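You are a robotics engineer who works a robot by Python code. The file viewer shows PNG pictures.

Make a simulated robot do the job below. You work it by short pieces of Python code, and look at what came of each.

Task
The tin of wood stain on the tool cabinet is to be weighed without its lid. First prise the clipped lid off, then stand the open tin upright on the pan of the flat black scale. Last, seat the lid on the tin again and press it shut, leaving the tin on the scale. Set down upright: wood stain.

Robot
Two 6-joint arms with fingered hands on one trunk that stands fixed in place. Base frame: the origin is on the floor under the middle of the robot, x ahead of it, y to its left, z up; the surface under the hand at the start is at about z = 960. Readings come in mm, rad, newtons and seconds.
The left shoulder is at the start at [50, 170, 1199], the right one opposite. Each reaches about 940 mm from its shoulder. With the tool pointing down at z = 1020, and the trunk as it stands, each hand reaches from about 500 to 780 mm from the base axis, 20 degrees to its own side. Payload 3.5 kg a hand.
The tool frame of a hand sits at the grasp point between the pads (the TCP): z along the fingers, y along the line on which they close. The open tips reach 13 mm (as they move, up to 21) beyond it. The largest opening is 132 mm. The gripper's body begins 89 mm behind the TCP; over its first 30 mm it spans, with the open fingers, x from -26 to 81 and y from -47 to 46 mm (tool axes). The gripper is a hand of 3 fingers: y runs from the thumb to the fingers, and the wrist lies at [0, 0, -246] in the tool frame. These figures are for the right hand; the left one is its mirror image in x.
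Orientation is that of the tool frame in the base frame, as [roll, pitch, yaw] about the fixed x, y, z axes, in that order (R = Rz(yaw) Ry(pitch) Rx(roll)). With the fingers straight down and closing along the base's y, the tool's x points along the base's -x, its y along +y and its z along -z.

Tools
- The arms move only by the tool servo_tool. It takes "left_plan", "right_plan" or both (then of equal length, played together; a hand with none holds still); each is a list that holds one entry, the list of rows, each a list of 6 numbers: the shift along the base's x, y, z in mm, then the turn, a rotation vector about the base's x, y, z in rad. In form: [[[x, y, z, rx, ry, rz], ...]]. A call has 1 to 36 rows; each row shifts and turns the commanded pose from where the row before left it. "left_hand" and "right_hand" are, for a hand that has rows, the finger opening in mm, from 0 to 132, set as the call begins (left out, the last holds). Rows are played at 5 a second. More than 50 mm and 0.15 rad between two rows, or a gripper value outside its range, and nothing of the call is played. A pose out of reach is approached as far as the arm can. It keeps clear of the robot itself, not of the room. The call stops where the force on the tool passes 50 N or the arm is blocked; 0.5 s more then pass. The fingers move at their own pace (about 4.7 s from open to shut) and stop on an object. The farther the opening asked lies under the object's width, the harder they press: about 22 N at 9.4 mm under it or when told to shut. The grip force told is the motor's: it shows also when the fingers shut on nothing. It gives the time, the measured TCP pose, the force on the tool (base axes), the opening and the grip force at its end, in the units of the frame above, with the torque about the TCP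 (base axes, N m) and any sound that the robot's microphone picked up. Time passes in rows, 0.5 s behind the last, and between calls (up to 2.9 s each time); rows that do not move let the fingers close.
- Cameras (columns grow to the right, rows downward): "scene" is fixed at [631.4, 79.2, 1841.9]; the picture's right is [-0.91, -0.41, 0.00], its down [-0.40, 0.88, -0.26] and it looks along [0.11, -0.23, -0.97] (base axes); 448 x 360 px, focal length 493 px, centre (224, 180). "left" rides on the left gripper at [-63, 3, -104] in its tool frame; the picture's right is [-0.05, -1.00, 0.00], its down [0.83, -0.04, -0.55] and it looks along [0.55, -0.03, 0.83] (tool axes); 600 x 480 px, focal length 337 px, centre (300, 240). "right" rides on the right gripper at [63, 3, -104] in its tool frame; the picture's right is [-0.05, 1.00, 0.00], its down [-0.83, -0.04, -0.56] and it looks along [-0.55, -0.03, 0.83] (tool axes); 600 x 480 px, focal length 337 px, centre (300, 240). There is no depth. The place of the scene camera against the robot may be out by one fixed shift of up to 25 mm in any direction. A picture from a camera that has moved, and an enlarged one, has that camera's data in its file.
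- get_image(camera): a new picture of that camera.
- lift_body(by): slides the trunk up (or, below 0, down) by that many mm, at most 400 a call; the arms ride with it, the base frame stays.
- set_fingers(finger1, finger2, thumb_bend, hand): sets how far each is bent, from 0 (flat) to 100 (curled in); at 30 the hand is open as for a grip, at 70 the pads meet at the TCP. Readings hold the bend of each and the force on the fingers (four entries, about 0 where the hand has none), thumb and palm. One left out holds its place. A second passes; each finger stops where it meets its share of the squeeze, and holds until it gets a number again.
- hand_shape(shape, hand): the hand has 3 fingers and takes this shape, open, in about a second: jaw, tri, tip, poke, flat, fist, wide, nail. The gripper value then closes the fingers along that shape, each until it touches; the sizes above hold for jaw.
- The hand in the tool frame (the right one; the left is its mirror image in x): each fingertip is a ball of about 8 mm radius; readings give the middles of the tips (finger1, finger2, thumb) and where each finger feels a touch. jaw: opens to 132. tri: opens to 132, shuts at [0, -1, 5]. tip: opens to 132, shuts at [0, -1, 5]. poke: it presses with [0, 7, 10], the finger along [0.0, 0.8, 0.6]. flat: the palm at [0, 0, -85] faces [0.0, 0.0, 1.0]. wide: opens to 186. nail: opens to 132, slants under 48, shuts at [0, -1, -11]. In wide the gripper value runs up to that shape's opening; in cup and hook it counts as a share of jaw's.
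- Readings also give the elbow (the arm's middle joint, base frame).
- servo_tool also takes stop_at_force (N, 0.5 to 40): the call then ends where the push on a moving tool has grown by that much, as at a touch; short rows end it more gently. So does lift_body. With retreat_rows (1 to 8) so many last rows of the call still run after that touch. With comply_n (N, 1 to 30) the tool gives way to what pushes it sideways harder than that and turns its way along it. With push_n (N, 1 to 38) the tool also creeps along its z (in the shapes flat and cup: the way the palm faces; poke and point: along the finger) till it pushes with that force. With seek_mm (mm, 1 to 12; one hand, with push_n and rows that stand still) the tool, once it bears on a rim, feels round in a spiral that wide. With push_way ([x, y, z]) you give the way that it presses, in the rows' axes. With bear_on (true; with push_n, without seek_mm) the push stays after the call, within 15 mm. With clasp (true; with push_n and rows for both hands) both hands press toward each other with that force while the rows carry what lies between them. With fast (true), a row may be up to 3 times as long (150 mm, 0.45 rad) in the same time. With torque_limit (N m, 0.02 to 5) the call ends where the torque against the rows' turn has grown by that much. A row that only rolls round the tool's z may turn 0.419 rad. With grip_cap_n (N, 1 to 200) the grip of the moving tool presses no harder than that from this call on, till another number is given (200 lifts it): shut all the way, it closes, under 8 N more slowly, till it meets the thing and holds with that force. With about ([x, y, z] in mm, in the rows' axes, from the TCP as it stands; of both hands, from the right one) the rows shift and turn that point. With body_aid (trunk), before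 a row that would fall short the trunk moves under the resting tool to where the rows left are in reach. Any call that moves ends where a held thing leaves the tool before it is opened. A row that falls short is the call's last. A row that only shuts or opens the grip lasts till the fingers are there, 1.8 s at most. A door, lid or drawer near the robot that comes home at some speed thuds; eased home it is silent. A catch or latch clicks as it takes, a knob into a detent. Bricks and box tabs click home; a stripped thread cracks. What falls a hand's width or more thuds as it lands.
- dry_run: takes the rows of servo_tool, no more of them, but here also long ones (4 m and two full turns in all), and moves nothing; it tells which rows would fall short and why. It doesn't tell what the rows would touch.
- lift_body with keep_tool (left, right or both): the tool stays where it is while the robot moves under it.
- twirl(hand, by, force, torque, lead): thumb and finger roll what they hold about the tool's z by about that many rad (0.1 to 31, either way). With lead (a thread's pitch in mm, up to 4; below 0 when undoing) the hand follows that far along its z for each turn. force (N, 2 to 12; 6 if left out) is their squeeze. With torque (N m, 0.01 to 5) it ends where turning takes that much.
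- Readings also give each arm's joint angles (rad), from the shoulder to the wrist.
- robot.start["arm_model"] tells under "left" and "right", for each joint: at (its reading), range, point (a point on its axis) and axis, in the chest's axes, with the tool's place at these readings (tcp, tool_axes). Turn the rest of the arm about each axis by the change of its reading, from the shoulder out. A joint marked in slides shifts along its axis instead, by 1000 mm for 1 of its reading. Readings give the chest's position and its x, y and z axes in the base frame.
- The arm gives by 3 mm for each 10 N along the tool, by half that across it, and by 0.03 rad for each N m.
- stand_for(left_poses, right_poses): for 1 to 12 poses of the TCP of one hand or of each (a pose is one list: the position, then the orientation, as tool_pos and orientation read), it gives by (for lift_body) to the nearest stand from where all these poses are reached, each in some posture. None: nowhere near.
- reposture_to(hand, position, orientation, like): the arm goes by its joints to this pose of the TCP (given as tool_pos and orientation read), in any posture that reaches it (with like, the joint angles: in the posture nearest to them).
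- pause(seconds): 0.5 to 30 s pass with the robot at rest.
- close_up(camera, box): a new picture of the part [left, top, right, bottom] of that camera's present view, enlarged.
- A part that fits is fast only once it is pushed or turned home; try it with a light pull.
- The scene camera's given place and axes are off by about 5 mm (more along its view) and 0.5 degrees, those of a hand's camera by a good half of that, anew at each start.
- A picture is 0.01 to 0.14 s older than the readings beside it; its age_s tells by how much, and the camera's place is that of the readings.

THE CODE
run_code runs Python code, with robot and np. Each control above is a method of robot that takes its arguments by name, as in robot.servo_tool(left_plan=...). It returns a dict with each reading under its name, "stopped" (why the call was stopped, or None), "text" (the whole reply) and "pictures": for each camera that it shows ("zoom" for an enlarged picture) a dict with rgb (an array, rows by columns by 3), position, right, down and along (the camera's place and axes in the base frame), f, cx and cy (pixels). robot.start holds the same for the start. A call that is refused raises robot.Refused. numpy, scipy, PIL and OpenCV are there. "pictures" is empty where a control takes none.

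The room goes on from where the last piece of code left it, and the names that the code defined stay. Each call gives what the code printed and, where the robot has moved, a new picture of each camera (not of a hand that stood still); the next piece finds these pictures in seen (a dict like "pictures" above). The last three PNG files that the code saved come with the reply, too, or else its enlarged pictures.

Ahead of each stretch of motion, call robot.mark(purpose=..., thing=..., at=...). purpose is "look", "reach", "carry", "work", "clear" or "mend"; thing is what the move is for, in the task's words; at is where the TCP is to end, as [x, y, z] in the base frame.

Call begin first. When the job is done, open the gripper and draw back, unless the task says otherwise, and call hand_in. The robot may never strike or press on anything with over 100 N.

Request:
begin()

```text
The code runs in /workdir/runs/start0.
t: 0.0
left_tool_pos: [554.1, 179.8, 1174.6]
left_orientation: [-3.14, -0.001, 3.141]
left_contact_force: [-0.3, 0.3, -0.6]
left_torque: [0.01, 0.03, 0.0]
left_opening: 131.8
left_grasp_force: 0.0
left_shape: jaw
left_bend: [30.0, 30.0, 30.0]
left_finger forces: [0.0, 0.1, 0.0, 0.1, 0.0, 0.0]
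left_fingertips: [[-12.6, 73.7, 4.7], [12.0, 74.0, 4.4], [0.1, -75.9, 4.3]]
left_joint angles: [0.021, 1.988, 0.0, 0.129, 0.002, -1.988, 1.552]
left_elbow: [461.8, 178.3, 1382.2]
right_tool_pos: [620.1, -253.5, 1174.3]
right_orientation: [3.139, -0.001, 3.141]
right_contact_force: [-0.4, 0.1, -1.0]
right_torque: [0.01, -0.02, 0.01]
right_opening: 131.9
right_grasp_force: 0.0
right_shape: jaw
right_bend: [30.0, 30.0, 30.0]
right_finger forces: [0.1, 0.0, 0.0, 0.0, 0.1, 0.0]
right_fingertips: [[12.6, 74.0, 5.0], [-12.5, 74.2, 4.9], [0.1, -75.0, 4.1]]
right_joint angles: [0.147, 1.941, 0.0, 0.197, 0.002, -1.941, -1.717]
right_elbow: [527.6, -239.8, 1387.1]
trunk travel left (down, up): [-684.0, 26.0]
chest position: [-0.9, -0.7, 1198.4]
chest axes: [[1.0, 0.0, -0.0002], [0.0, 1.0, 0.0001], [0.0002, -0.0001, 1.0]]
at 0 s; pictures: scene, right, left
```

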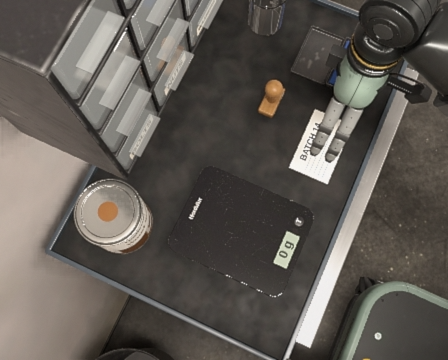

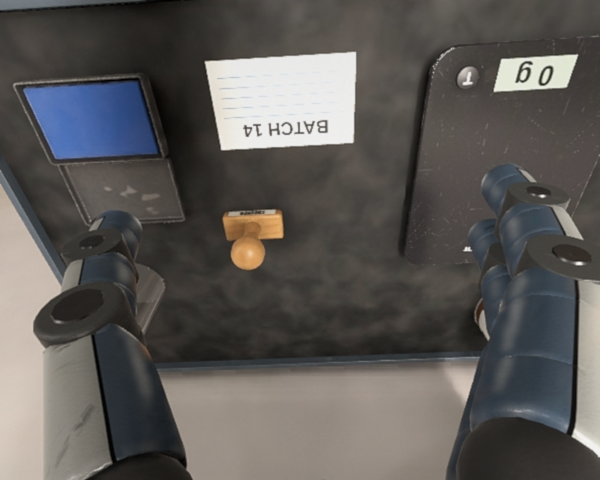

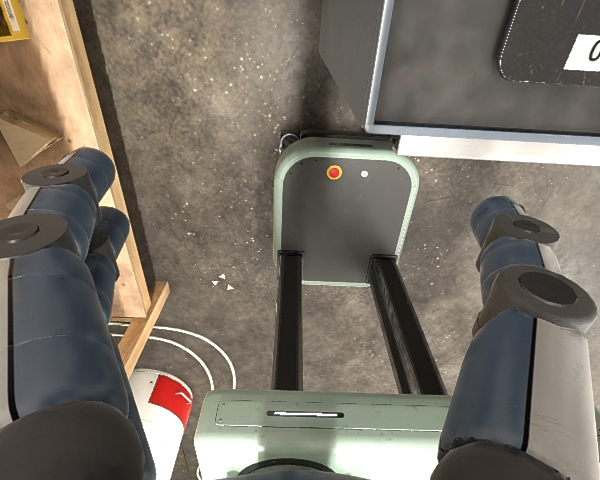

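```python
print(robot.start.keys())
for k,v in robot.start['pictures'].items():
    print(k,{a:b for a,b in v.items() if a!='rgb'})
print(robot.start['arm_model'])
r=robot.close_up(camera='scene',box=[60,165,170,270])
print(r['text'])
r2=robot.close_up(camera='scene',box=[150,150,330,310])
r3=robot.close_up(camera='scene',box=[0,0,448,360])
```

```text
dict_keys(['stopped', 'text', 't', 'left_tool_pos', 'left_orientation', 'left_contact_force', 'left_torque', 'left_opening', 'left_grasp_force', 'left_shape', 'left_bend', 'left_finger forces', 'left_fingertips', 'left_joint angles', 'left_elbow', 'right_tool_pos', 'right_orientation', 'right_contact_force', 'right_torque', 'right_opening', 'right_grasp_force', 'right_shape', 'right_bend', 'right_finger forces', 'right_fingertips', 'right_joint angles', 'right_elbow', 'trunk travel left (down, up)', 'chest position', 'chest axes', 'pictures', 'arm_model'])
scene {'position': array([ 631.4,   79.2, 1841.9]), 'right': array([-0.9113, -0.4117,  0.    ]), 'down': array([-0.398 ,  0.881 , -0.2558]), 'along': array([ 0.1053, -0.2331, -0.9667]), 'f': 492.8, 'cx': 224.0, 'cy': 180.0, 'age_s': 0.082}
right {'position': array([ 557.4, -250.2, 1279. ]), 'right': array([0.0511, 0.9986, 0.0028]), 'down': array([ 0.8297, -0.044 ,  0.5565]), 'along': array([ 0.5558, -0.0261, -0.8309]), 'f': 336.9, 'cx': 300.0, 'cy': 240.0, 'age_s': 0.032}
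left {'position': array([ 617.1,  185. , 1278.8]), 'right': array([ 0.0519, -0.9986,  0.0014]), 'down': array([-0.8317, -0.0424,  0.5536]), 'along': array([-0.5528, -0.0299, -0.8328]), 'f': 336.9, 'cx': 300.0, 'cy': 240.0, 'age_s': 0.048}
{'left': {'at': [0.02077, 1.98828, 0.00017, 0.12985, 0.00087, -1.98741, 1.55125], 'range': [[-1.8675, 1.8675], [0.66323, 2.40855], [0.0, 0.0], [0.0, 0.27925], [-2.86234, 2.86234], [-2.00713, 2.00713], [-3.00197, 3.00197]], 'point': [[49.8, 170.1, -129.3], [49.8, 170.1, 0.7], [323.9, 175.8, 122.4], [460.9, 178.6, 183.2], [460.9, 178.6, 183.2], [552.3, 180.5, 223.8], [552.4, 180.5, 158.8]], 'axis': [[-0.0002, 0.0001, 1.0], [0.0207, -0.9998, 0.0001], [0.0, 0.0, 0.0], [0.9138, 0.019, 0.4057], [-0.9138, -0.019, -0.4057], [0.0203, -0.9998, 0.001], [-0.0012, 0.0009, 1.0]], 'slides': [False, False, False, True, False, False, False], 'tcp': [552.6, 180.3, -22.6], 'tool_axes': [[-1.0, -0.0007, -0.0012], [-0.0007, 1.0, -0.0009], [0.0012, -0.0009, -1.0]]}, 'right': {'at': [0.14661, 1.94063, 0.0, 0.1974, 0.00192, -1.94063, -1.71671], 'range': [[-1.8675, 1.8675], [0.66323, 2.40855], [0.0, 0.0], [0.0, 0.27925], [-2.86234, 2.86234], [-2.00713, 2.00713], [-3.00197, 3.00197]], 'point': [[49.8, -169.9, -129.3], [49.8, -169.9, 0.7], [326.4, -210.8, 109.2], [526.9, -240.3, 187.8], [526.9, -240.3, 187.8], [619.2, -254.0, 224.0], [619.2, -253.9, 159.0]], 'axis': [[0.0002, -0.0001, -1.0], [-0.1461, -0.9893, 0.0001], [0.0, 0.0, 0.0], [0.9223, -0.1362, 0.3617], [0.9223, -0.1362, 0.3617], [-0.1454, -0.9894, -0.0018], [0.0005, 0.0017, -1.0]], 'slides': [False, False, False, True, False, False, False], 'tcp': [619.3, -253.5, -22.3], 'tool_axes': [[-1.0, 0.0, -0.0005], [0.0, 1.0, 0.0017], [0.0005, 0.0017, -1.0]]}}
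3.43 times; it has an f, cx and cy of its own
at 0 s; pictures: 002_zoom.png, 003_zoom.png, 004_zoom.png
```

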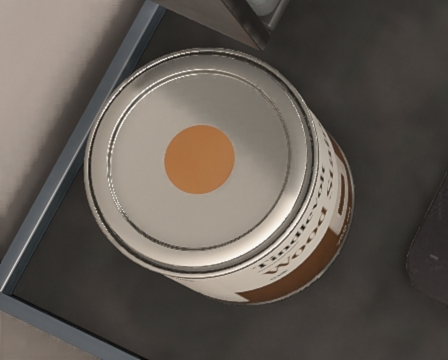

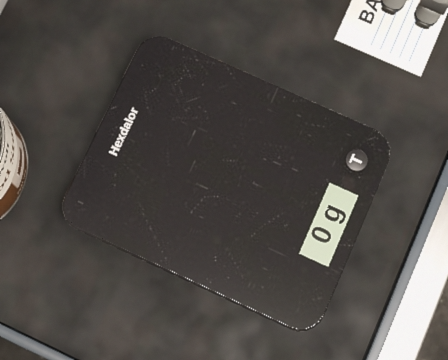

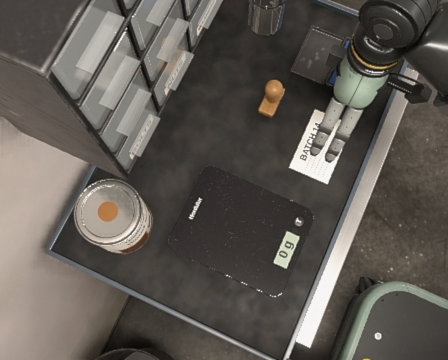

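```python
from PIL import Image
import cv2
def save(p,name,s=2):
    im=Image.fromarray(np.asarray(p['rgb']).astype(np.uint8))
    im=im.resize((int(im.width*s),int(im.height*s)),Image.LANCZOS); im.save(name)
z1=robot.close_up(camera='scene',box=[68,175,162,258])['pictures']['zoom']; save(z1,'a.png',2.5)
z2=robot.close_up(camera='scene',box=[220,0,370,120])['pictures']['zoom']; save(z2,'b.png')
z3=robot.close_up(camera='right',box=[420,260,545,360])['pictures']['zoom']; save(z3,'c.png',1.5)
for z in (z1,z2,z3): print({a:b for a,b in z.items() if a!='rgb'}, z['rgb'].shape)
```

```text
{'position': array([ 631.4,   79.2, 1841.9]), 'right': array([-0.9113, -0.4117,  0.    ]), 'down': array([-0.398 ,  0.881 , -0.2558]), 'along': array([ 0.1053, -0.2331, -0.9667]), 'f': 2137.6, 'cx': 696.8, 'cy': 21.7, 'age_s': 0.082} (360, 448, 3)
{'position': array([ 631.4,   79.2, 1841.9]), 'right': array([-0.9113, -0.4117,  0.    ]), 'down': array([-0.398 ,  0.881 , -0.2558]), 'along': array([ 0.1053, -0.2331, -0.9667]), 'f': 1471.9, 'cx': 11.9, 'cy': 537.6, 'age_s': 0.082} (360, 448, 3)
{'position': array([ 557.4, -250.2, 1279. ]), 'right': array([0.0511, 0.9986, 0.0028]), 'down': array([ 0.8297, -0.044 ,  0.5565]), 'along': array([ 0.5558, -0.0261, -0.8309]), 'f': 1617.2, 'cx': -576.0, 'cy': -96.0, 'age_s': 0.032} (480, 600, 3)
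at 0 s; pictures: a.png, b.png, c.png
```

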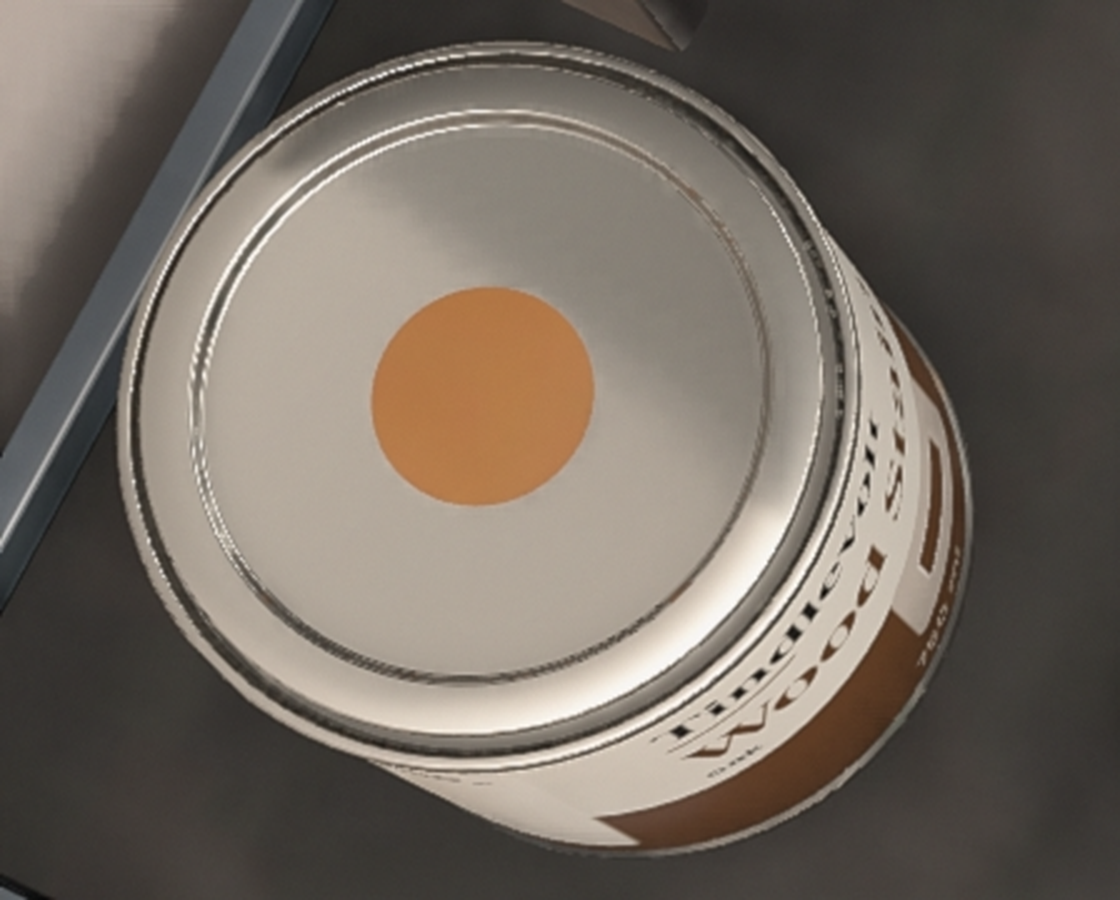

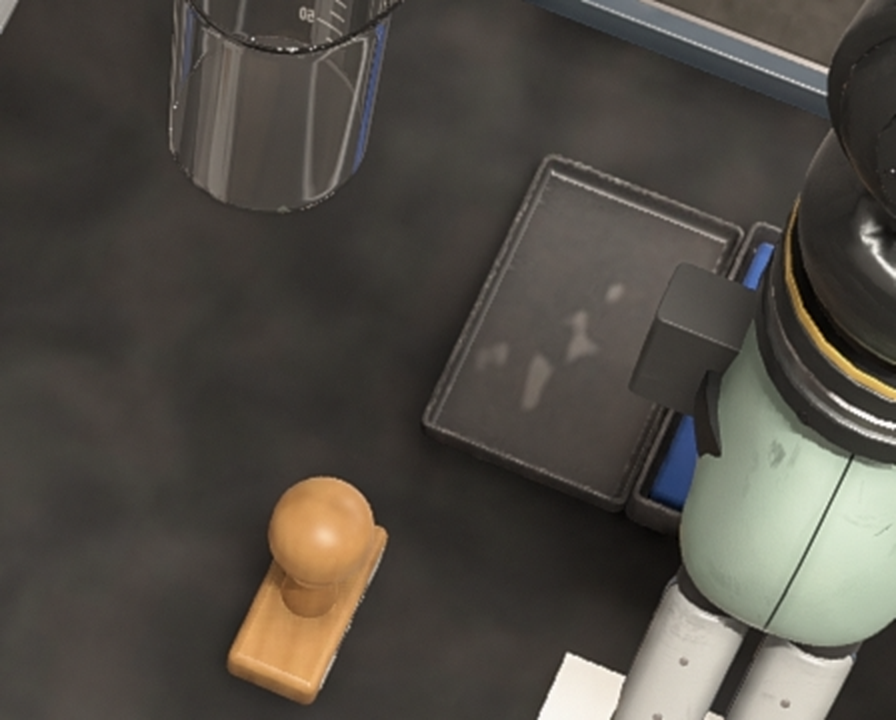

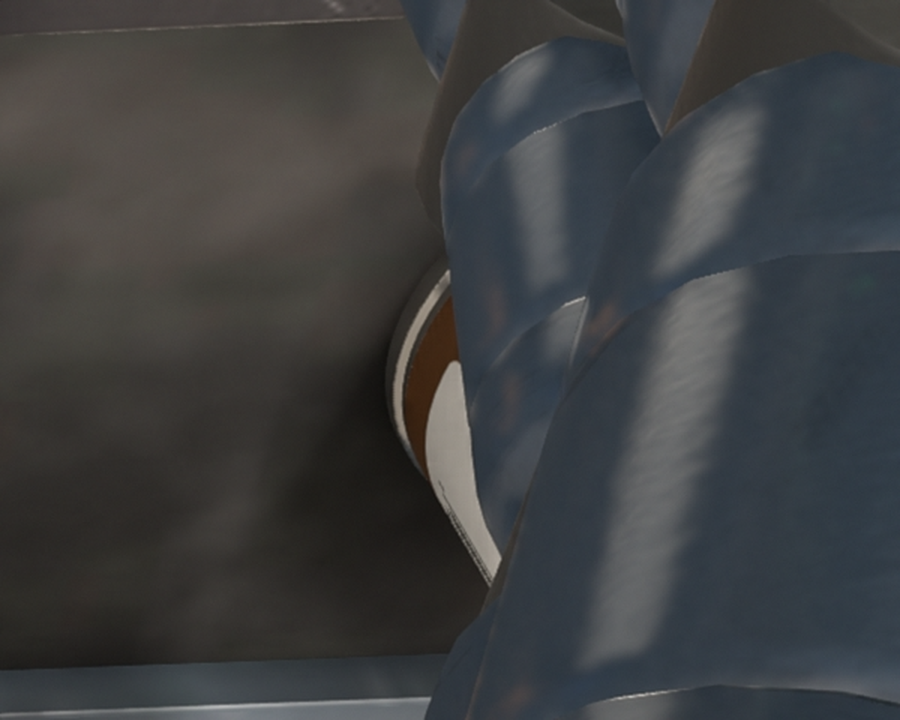

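```python
P=robot.start['pictures']
def ray(p,u,v):
    d=np.array(p['along'])+np.array(p['right'])*(u-p['cx'])/p['f']+np.array(p['down'])*(v-p['cy'])/p['f']
    return np.array(p['position'],float),d/np.linalg.norm(d)
def onz(p,u,v,z):
    o,d=ray(p,u,v); return o+d*(z-o[2])/d[2]
def proj(p,X):
    d=np.asarray(X,float)-np.array(p['position']); a=d@np.array(p['along'])
    return np.stack([p['cx']+p['f']*(d@np.array(p['right']))/a,p['cy']+p['f']*(d@np.array(p['down']))/a],-1)
def tri(*obs):
    A=np.zeros((3,3));b=np.zeros(3);rs=[]
    for p,u,v in obs:
        o,d=ray(p,u,v);M=np.eye(3)-np.outer(d,d);A+=M;b+=M@o;rs.append((o,M))
    X=np.linalg.solve(A,b); return X,[np.linalg.norm(M@(X-o)) for o,M in rs]
np.set_printoptions(precision=1,suppress=True)
za=robot.close_up(camera='scene',box=[255,100,367,190])['pictures']['zoom']; save(za,'a.png',2)
zb=robot.close_up(camera='scene',box=[235,200,360,300])['pictures']['zoom']; save(zb,'b.png',2)
save(P['right'],'c.png',2)
```

```text
at 0 s; pictures: a.png, b.png, c.png
```

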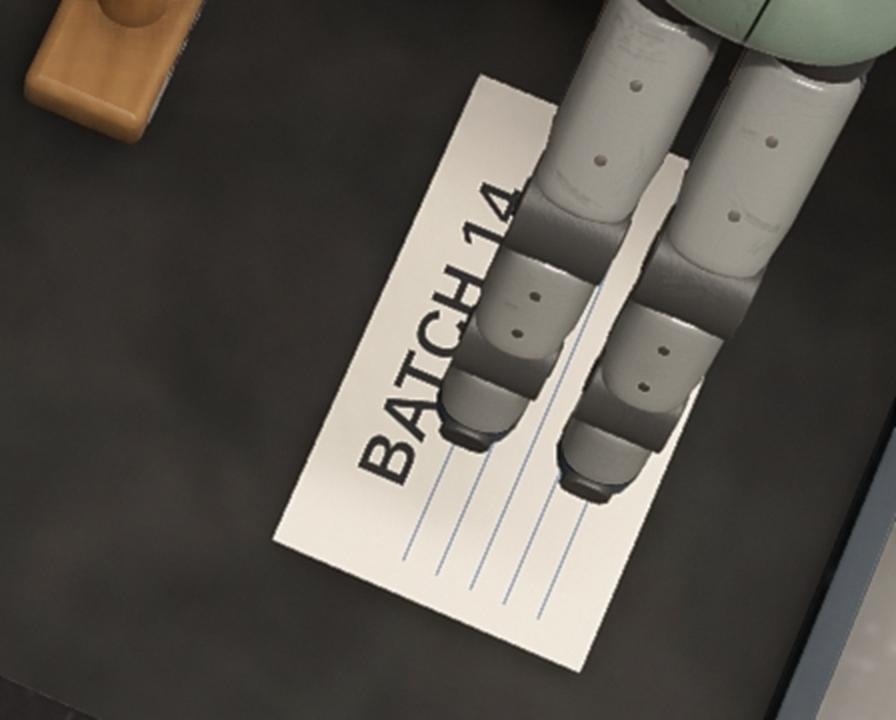

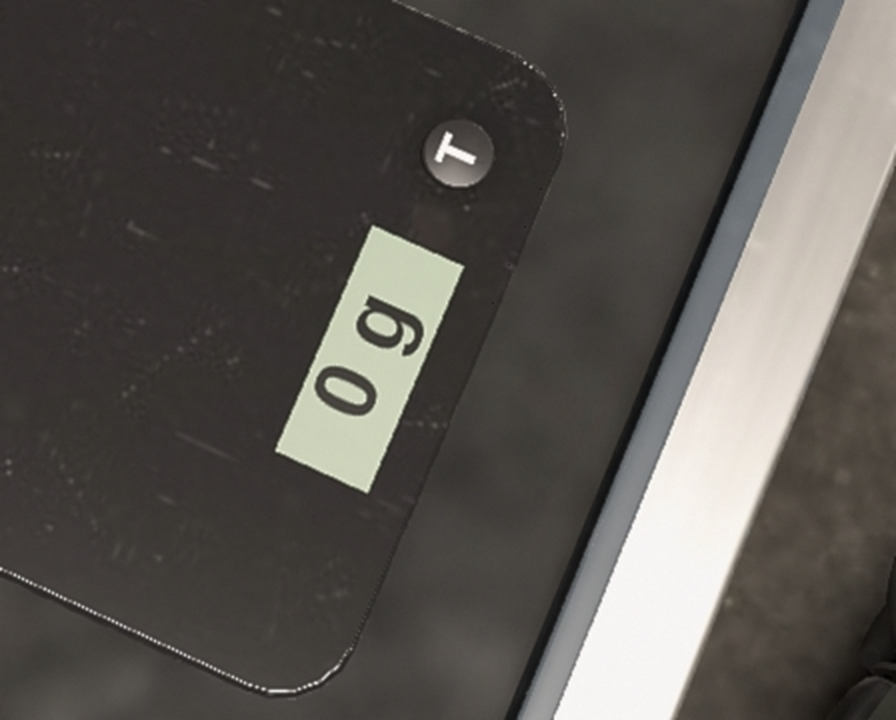

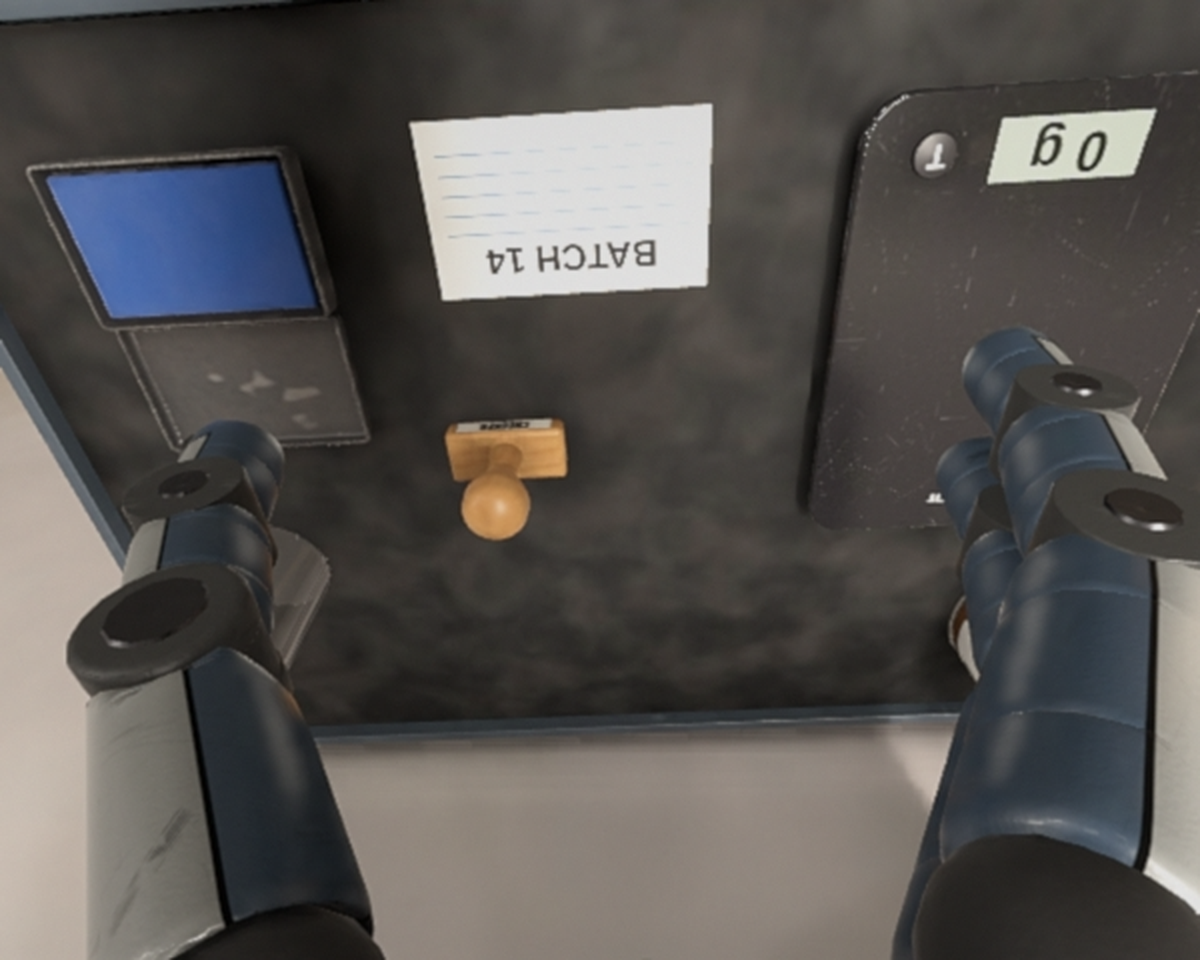

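```python
R0=P['right'];L0=P['left'];S0=P['scene']
pairs=[((za,481,74),(442,301)),((za,273,540),(707,286)),((za,580,672),(712,103)),
((zb,373,226),(988,184)),((zb,464,266),(1002,118)),((zb,368,492),(1156,109)),((zb,275,451),(1134,176))]
for (p,u,v),(a,b) in pairs:
    print(tri((p,u/2,v/2),(R0,a/2,b/2)), onz(p,u/2,v/2,960), onz(R0,a/2,b/2,960))
zl=robot.close_up(camera='left',box=[475,0,600,100])['pictures']['zoom']; save(zl,'a.png',2)
# fingertips
print('tips', proj(za,np.array([620.1+12.5,-253.5+74.2,1174.3-5]))*2, proj(za,np.array([620.1-12.6,-253.5+74,1174.3-5]))*2)
```

```text
(array([ 630.3, -302.9, 1043. ]), [np.float64(8.179021090271865), np.float64(8.179021090271839)]) [ 625.6 -334.   960. ] [ 662.7 -331.2  960. ]
(array([ 637.9, -201.6,  998. ]), [np.float64(13.600100784022771), np.float64(13.600100784022617)]) [ 626.8 -205.4  960. ] [ 662.1 -203.5  960. ]
(array([ 567.7, -202.4,  987.3]), [np.float64(16.272369680288747), np.float64(16.272369680288918)]) [ 550.1 -205.2  960. ] [ 585.4 -204.2  960. ]
(array([601.4, -92.5, 990.9]), [np.float64(16.096095122561543), np.float64(16.0960951225616)]) [584.6 -93.1 960. ] [623.  -81.4 960. ]
(array([578. , -92.2, 987.4]), [np.float64(16.394242564805005), np.float64(16.394242564805033)]) [560.  -93.1 960. ] [597.1 -82.4 960. ]
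(array([578.4, -32.2, 984.1]), [np.float64(16.28956924352666), np.float64(16.289569243526795)]) [560.5 -31.5 960. ] [597.1 -19.1 960. ]
(array([602.1, -32.6, 986.4]), [np.float64(16.131273303845905), np.float64(16.13127330384572)]) [585.3 -31.3 960. ] [623.  -18.2 960. ]
tips [336.4 328.4] [466.4 381.9]
at 0 s; pictures: a.png
```

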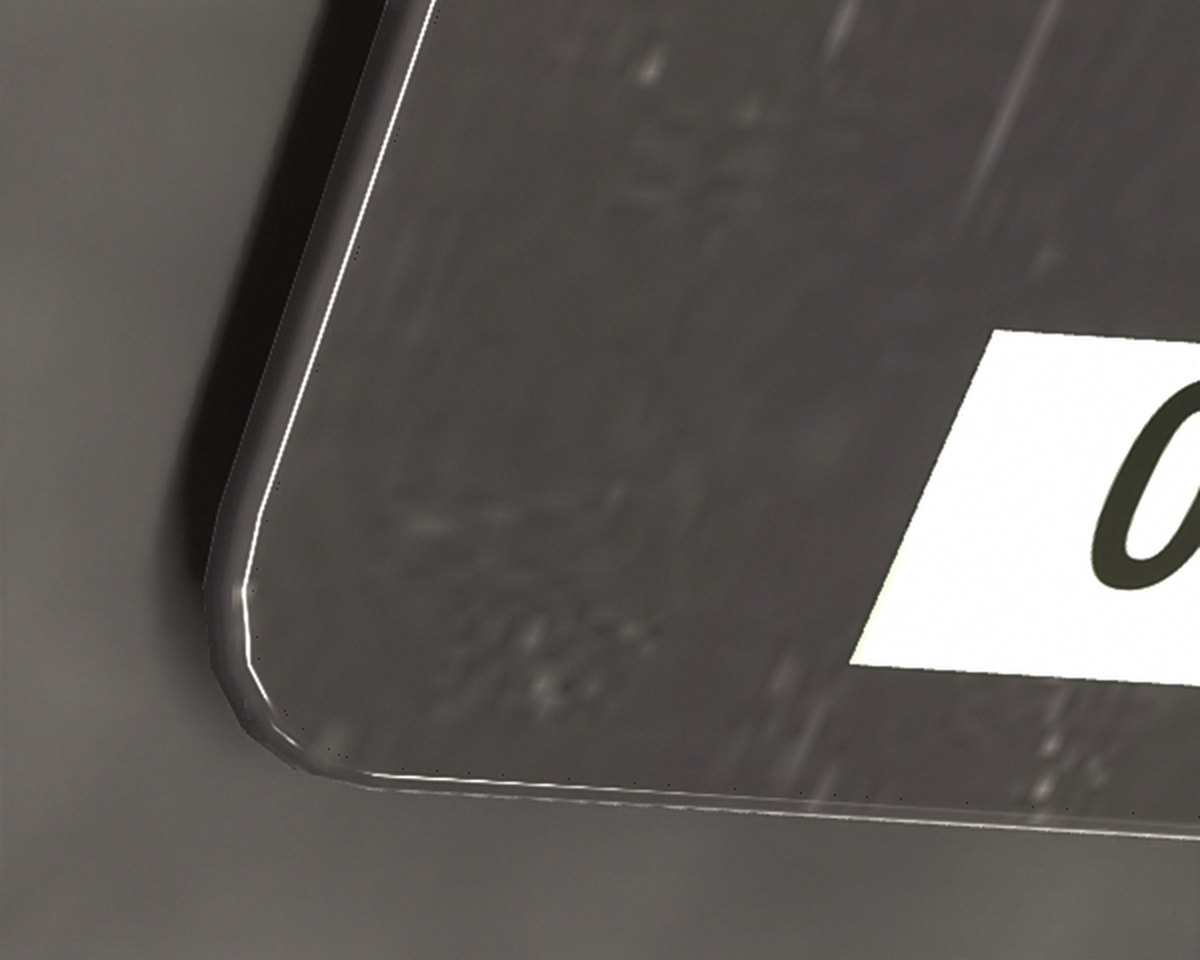

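```python
from scipy.optimize import least_squares
from scipy.spatial.transform import Rotation as Ro
print(tri((zl,994/2,330/2),(R0,1134/2,176/2)), tri((zl,850/2,663/2),(R0,1156/2,109/2)))
def corr(p,c):
    q=dict(p);R=Ro.from_rotvec(c[3:6]).as_matrix()
    q['position']=np.array(p['position'])+c[:3]
    for k in('right','down','along'): q[k]=R@np.array(p[k])
    return q
def res(x):
    c=x[:6];zt,zs=x[6:8];r=[]
    cr=x[8:14];cl=x[14:20]
    Rr=corr(R0,cr);Ll=corr(zl,cl)
    for i,((p,u,v),(a,b)) in enumerate(pairs):
        z=zt if i<3 else zs
        r+=list((onz(corr(p,c),u/2,v/2,z)-onz(Rr,a/2,b/2,z))[:2]/0.4)
    r+=list((onz(Ll,497,165,zs)-onz(Rr,567,88,zs))[:2]/0.5)
    r+=list((onz(Ll,425,331.5,zs)-onz(Rr,578,54.5,zs))[:2]/0.5)
    r+=list((proj(corr(za,c),[632.6,-179.3,1169.3])*2-[477,410])/10)
    r+=list((proj(corr(za,c),[607.5,-179.5,1169.3])*2-[599,462])/10)
    r+=list(c[:3]/15)+list(c[3:]/0.009)+[(zt-960)/5]
    for k in (cr,cl): r+=list(k[:3]/2.5)+list(k[3:]/0.005)
    return r
s=least_squares(res,np.r_[np.zeros(6),960,980,np.zeros(12)],x_scale=np.r_[1,1,1,.001,.001,.001,1,1,1,1,1,.001,.001,.001,1,1,1,.001,.001,.001])
print(np.round(s.x,4).tolist(),s.cost); CS=s.x[:6]; print(np.array(s.fun))
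Sc=corr(S0,CS)
for n,(u,v) in dict(cornerBL=(48,252),cornerFL=(288,360),s1=(207,164),s2=(318,208),s3=(279,300),s4=(165,249),stamp=(270,103),beaker=(265,22)).items():
    print(n,onz(Sc,u,v,978 if n[0]=='s' and n[1].isdigit() else 962))
z1c=corr(z1,CS)
def fitc(p,pts,z):
    X=np.array([onz(p,u,v,z)[:2] for u,v in pts])
    f=least_squares(lambda c:np.linalg.norm(X-c[:2],axis=1)-c[2],np.r_[X.mean(0),50]); return f.x,np.abs(f.fun).max()
bot=np.array([(893,312),(940,385),(968,470),(972,530),(955,630),(915,715),(850,785),(760,838),(660,857),(580,850)])/2.5
rim=np.array([(118,400),(150,270),(220,165),(340,80),(500,41),(640,65),(760,145),(835,260),(860,400),(825,550),(740,670),(620,745),(470,772),(330,745),(210,660),(140,540)])/2.5
lid=np.array([(140,400),(170,280),(235,182),(350,100),(500,66),(630,88),(740,165),(805,270),(824,400),(790,540),(715,642),(600,712),(470,735),(340,712),(225,640),(160,530)])/2.5
print('bot',fitc(z1c,bot,962))
for z in (1050,1060,1070,1080,1090): print(z,fitc(z1c,rim,z),fitc(z1c,lid,z),onz(z1c,483/2.5,396/2.5,z))
```

```text
(array([618.1, -29.9, 976.3]), [np.float64(1.5713101637891569), np.float64(1.571310163789175)]) (array([593.8, -30.3, 975.7]), [np.float64(1.3135099415252223), np.float64(1.3135099415251672)])
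[21.4461, -11.4497, -3.1228, 0.0095, -0.0076, 0.0076, 961.0386, 975.7043, -3.0837, -1.9838, 0.1069, -0.0007, 0.0055, -0.0025, -0.7903, -0.8574, 1.1181, -0.002, 0.0015, 0.0001] 9.097784196505053
[-0.8 -0.3  0.5 -0.4  1.2  0.3 -0.9 -1.   0.3  0.7  0.2  0.6 -0.8 -0.2
 -0.4 -0.5  0.5  0.6  0.1 -0.4  1.1 -0.1  1.4 -0.8 -0.2  1.1 -0.8  0.8
  0.2 -1.2 -0.8  0.  -0.1  1.1 -0.5 -0.3 -0.3  0.4 -0.4  0.3  0. ]
cornerBL [985.7 115.9 962. ]
cornerFL [528.3 104.2 962. ]
s1 [ 795.3 -145.1  978. ]
s2 [ 581.4 -153.4  978. ]
s3 [581.8  21.4 978. ]
s4 [796.1  25.  978. ]
stamp [ 740.1 -309.2  962. ]
beaker [ 818.6 -465.2  962. ]
bot (array([885.9,  15.8,  53.1]), np.float64(0.6173027033430429))
1050 (array([894.8,  13.2,  56. ]), np.float64(0.8420755383439058)) (array([896. ,  12.9,  51.6]), np.float64(0.6909208139483383)) [ 896.    12.9 1050. ]
1060 (array([891.7,  13.9,  55.2]), np.float64(0.8313998317598106)) (array([892.9,  13.6,  50.9]), np.float64(0.6821614222055317)) [ 892.9   13.6 1060. ]
1070 (array([888.7,  14.6,  54.5]), np.float64(0.8207241251297077)) (array([889.8,  14.3,  50.2]), np.float64(0.6734020338309037)) [ 889.9   14.3 1070. ]
1080 (array([885.6,  15.3,  53.8]), np.float64(0.8100484168257154)) (array([886.7,  15. ,  49.6]), np.float64(0.664642642381942)) [ 886.8   15.  1080. ]
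1090 (array([882.5,  15.9,  53.1]), np.float64(0.7993727054616144)) (array([883.6,  15.7,  48.9]), np.float64(0.6558832512726624)) [ 883.7   15.7 1090. ]
at 0 s; pictures: none, as the robot has not moved
```

```python
last=dict(robot.start)
def pose(h,r=None):
    r=r or last
    return np.array(r[h+'_tool_pos'],float),Ro.from_euler('xyz',r[h+'_orientation'])
def side(yaw,tilt):
    y=np.radians(yaw);t=np.radians(tilt)
    z=np.array([np.cos(y)*np.cos(t),np.sin(y)*np.cos(t),-np.sin(t)]);yy=np.array([-np.sin(y),np.cos(y),0])
    return Ro.from_matrix(np.c_[np.cross(yy,z),yy,z])
def bez(pts,s):
    p=[np.array(a,float) for a in pts]
    while len(p)>1: p=[a*(1-s)+b*s for a,b in zip(p[:-1],p[1:])]
    return p[0]
def path(pts,Ra,Rb,n,rot_end=1.0):
    rv=(Rb*Ra.inv()).as_rotvec();rows=[];pp=np.array(pts[0],float);sr0=0
    sm=lambda u:(lambda w:w*w*(3-2*w))(min(1,u))
    for i in range(1,n+1):
        s=sm(i/n);sr=sm(i/n/rot_end);p=bez(pts,s)
        rows.append([float(a) for a in np.r_[p-pp,rv*(sr-sr0)]]);pp=p;sr0=sr
    return rows
def show(r,hs=('left','right')):
    global last
    last={**last,**r}
    print('t',r.get('t'),'stopped',r['stopped'])
    for l in r['text'].split('\n'):
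        if l.startswith(('left_','right_')):
            if l.split('_')[0] in hs: print(' ',l)
        elif not l.startswith(('t:','chest axes')): print(' ',l)
def fk(h,q,chest=None):
    m=robot.start['arm_model'][h];R=np.eye(3);t=np.zeros(3)
    for i in range(7):
        a=np.array(m['axis'][i]);p=np.array(m['point'][i]);d=q[i]-m['at'][i]
        if m['slides'][i]: Ri=np.eye(3);ti=a*d*1000
        else: Ri=Ro.from_rotvec(a*d).as_matrix();ti=p-Ri@p
        t=R@ti+t;R=R@Ri
    c=np.array(last['chest position']) if chest is None else chest
    return R@np.array(m['tcp'])+t+c,Ro.from_matrix(R@np.array(m['tool_axes']).T)
def ik(h,p,R,q0):
    def f(q):
        a,b=fk(h,q);return np.r_[(a-p)/200,(b*R.inv()).as_rotvec(),1e-4*(q-q0)]
    return least_squares(f,np.array(q0,float)).x
def trace(h,p,R,rows,q,every=3):
    for i,r in enumerate(rows):
        p=p+np.array(r[:3]);R=Ro.from_rotvec(r[3:])*R;q=ik(h,p,R,q)
        if i%every==every-1 or i==len(rows)-1: print(i,p,np.round(q,2).tolist(),'wrist',p-246*R.as_matrix()[:,2])
    return p,R,q
TIN=np.array([886,15.5])
pl,Rl=pose('left')
for yaw,tilt in((-40,15),(-30,15)):
    Rg=side(yaw,tilt);zg=Rg.as_matrix()[:,2]
    G=np.r_[TIN,1030]+zg*3
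    pre=G-zg*105+[0,0,18]
    rows=path([pl,[680,185,1150],pre],Rl,Rg,18)
    print(yaw,robot.dry_run(left_plan=[rows+path([pre,G],Rg,Rg,6)])['text'])
    p,R,q=trace('left',pl,Rl,rows+path([pre,G],Rg,Rg,6)+path([G,[700,-62,1065]],Rg,side(-50,tilt),9),np.array(last['left_joint angles']))
```

```text
-40 every row is in reach
left fingertips at the last pose, as now bent (base frame): [[941.0, 66.0, 1040.0], [936.0, 70.0, 1017.0], [842.0, -46.0, 1029.0]]
2 [ 572.8  180.  1170.7] [0.04, 1.98, -0.0, 0.13, 0.04, -1.89, 1.5] wrist [ 550.4  189.1 1415.5]
5 [ 619.7  175.  1158.4] [0.08, 1.94, -0.0, 0.11, 0.17, -1.63, 1.37] wrist [ 544.1  209.8 1389.9]
8 [ 681.2  157.2 1137.2] [0.12, 1.83, -0.0, 0.1, 0.39, -1.28, 1.13] wrist [ 548.6  230.5 1331.1]
11 [ 743.2  126.4 1110.2] [0.13, 1.66, 0.0, 0.11, 0.73, -0.97, 0.75] wrist [ 573.5  239.8 1247.6]
14 [ 791.2   93.9 1085.3] [0.12, 1.52, 0.0, 0.15, 1.13, -0.82, 0.31] wrist [ 609.6  236.2 1170.9]
17 [ 810.5   78.8 1074.4] [0.11, 1.47, 0.0, 0.17, 1.31, -0.81, 0.11] wrist [ 628.5  231.6 1138.1]
20 [ 849.4   46.2 1051.8] [0.05, 1.44, 0.0, 0.2, 1.33, -0.74, 0.09] wrist [ 667.3  199.  1115.5]
23 [ 888.2   13.6 1029.2] [-0.0, 1.41, 0.0, 0.25, 1.35, -0.69, 0.07] wrist [ 706.2  166.4 1092.9]
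26 [ 839.4   -6.  1038.5] [-0.02, 1.41, 0.0, 0.2, 1.35, -0.71, 0.06] wrist [ 664.5  154.8 1102.2]
29 [ 748.8  -42.4 1055.7] [-0.07, 1.42, 0.0, 0.13, 1.34, -0.75, 0.07] wrist [ 588.   132.5 1119.4]
32 [ 700.  -62. 1065.] [-0.1, 1.43, 0.0, 0.09, 1.34, -0.77, 0.07] wrist [ 547.3  120.  1128.7]
-30 every row is in reach
left fingertips at the last pose, as now bent (base frame): [[931.0, 75.0, 1040.0], [926.0, 78.0, 1017.0], [853.0, -52.0, 1029.0]]
2 [ 572.7  179.9 1170.7] [0.03, 1.98, -0.0, 0.13, 0.03, -1.89, 1.51] wrist [ 549.8  186.9 1415.5]
5 [ 619.   174.1 1158.4] [0.06, 1.94, -0.0, 0.11, 0.13, -1.62, 1.42] wrist [ 540.8  200.4 1390.2]
8 [ 678.7  153.6 1137.2] [0.08, 1.83, -0.0, 0.09, 0.29, -1.24, 1.25] wrist [ 538.7  209.4 1331.7]
11 [ 737.8  118.7 1110.2] [0.07, 1.67, 0.0, 0.09, 0.57, -0.85, 0.94] wrist [ 553.8  205.8 1248.4]
14 [ 782.8   81.9 1085.3] [0.04, 1.52, 0.0, 0.11, 1.0, -0.61, 0.48] wrist [ 580.3  192.1 1171.2]
17 [ 800.7   64.8 1074.4] [0.03, 1.46, 0.0, 0.13, 1.25, -0.56, 0.21] wrist [ 594.9  183.6 1138.1]
20 [ 844.6   39.4 1051.8] [-0.02, 1.43, 0.0, 0.18, 1.28, -0.51, 0.18] wrist [ 638.8  158.2 1115.5]
23 [ 888.5   14.1 1029.2] [-0.06, 1.4, 0.0, 0.22, 1.32, -0.47, 0.15] wrist [ 682.7  132.9 1092.9]
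26 [ 839.6   -5.7 1038.5] [-0.06, 1.41, 0.0, 0.19, 1.33, -0.55, 0.12] wrist [ 645.4  131.3 1102.2]
29 [ 748.9  -42.3 1055.7] [-0.08, 1.42, 0.0, 0.12, 1.34, -0.69, 0.08] wrist [ 580.3  125.2 1119.4]
32 [ 700.  -62. 1065.] [-0.1, 1.43, 0.0, 0.09, 1.34, -0.77, 0.07] wrist [ 547.3  120.  1128.7]
at 0 s; pictures: scene
```

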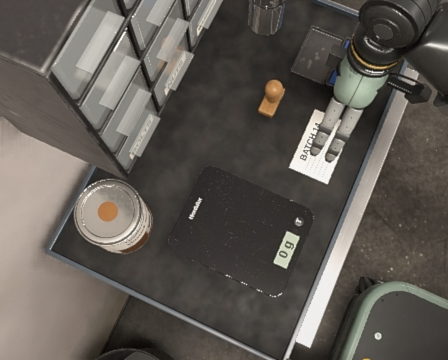

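```python
Rg=side(-40,15);zg=Rg.as_matrix()[:,2]
G=np.r_[TIN,1030]+zg*3
pre=G-zg*112+[0,0,14]
robot.mark(purpose='reach',thing='tin of wood stain',at=G.tolist())
rows=path([pl,[680,185,1150],pre],Rl,Rg,17)
r=robot.servo_tool(left_plan=[rows],left_hand=132);show(r,['left'])
L1=robot.get_image(camera='left')['pictures']['left']
uv=proj(L1,[886,15.5,1080]);print(uv)
zL1=robot.close_up(camera='left',box=[int(uv[0]-110),0,int(uv[0]+110),176])['pictures']['zoom'];save(zL1,'a.png',2)
```

```text
t 4.7 stopped None
  left_tool_pos: [804.0, 84.2, 1071.3]
  left_orientation: [-3.135, 1.308, 2.451]
  left_contact_force: [0.3, 0.0, -0.6]
  left_torque: [0.04, -0.01, -0.01]
  left_opening: 131.8
  left_grasp_force: 0.0
  left_shape: jaw
  left_bend: [30.0, 30.0, 30.0]
  left_finger forces: [0.0, 0.0, 0.0, 0.0, 0.0, 0.1]
  left_fingertips: [[-12.6, 73.7, 4.7], [12.0, 74.0, 4.4], [0.1, -75.9, 4.3]]
  left_joint angles: [0.115, 1.464, 0.0, 0.159, 1.311, -0.813, 0.105]
  left_elbow: [521.6, 226.9, 1148.2]
  left joints allow a turn about the tool's z of: [2.967, -2.793]
  trunk travel left (down, up): [-684.0, 26.0]
  chest position: [-0.7, -0.7, 1198.4]
[305.7  79.1]
at 5 s; pictures: scene, left, a.png
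```

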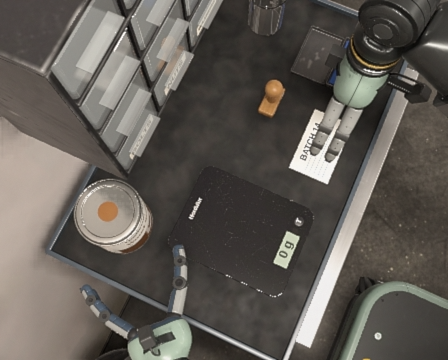

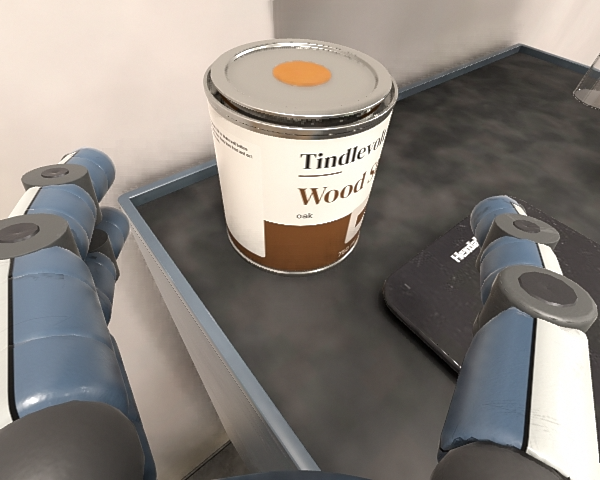

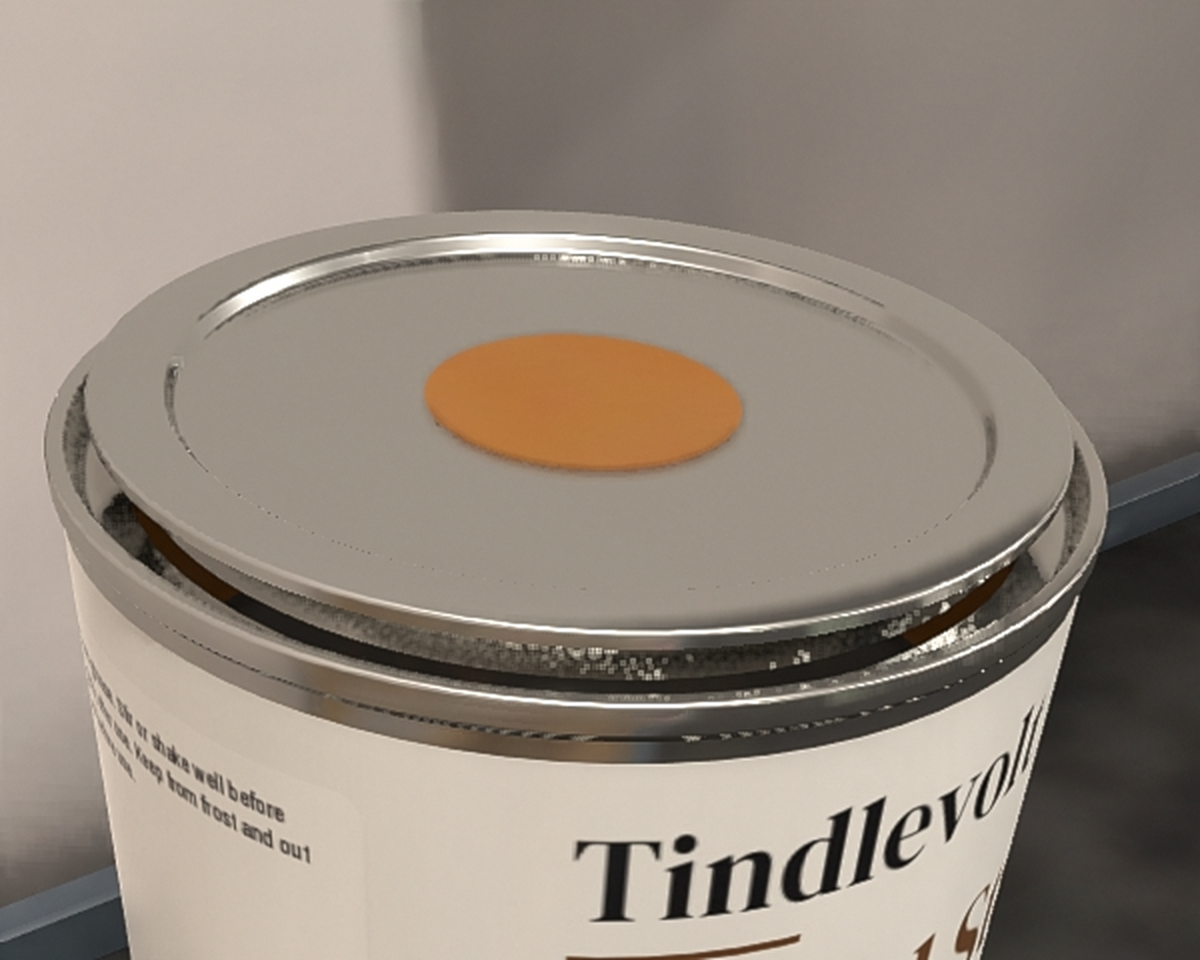

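```python
zA=robot.close_up(camera='left',box=[195,45,295,125])['pictures']['zoom'];save(zA,'a.png',2)
zB=robot.close_up(camera='left',box=[305,60,405,140])['pictures']['zoom'];save(zB,'b.png',2)
c1=robot.close_up(camera='left',box=[450,0,600,120])['pictures']['zoom']
c2=robot.close_up(camera='right',box=[70,250,220,370])['pictures']['zoom']
Image.fromarray(np.hstack([c1['rgb'],c2['rgb']]).astype(np.uint8)).save('c.png')
```

```text
at 5 s; pictures: a.png, b.png, c.png
```

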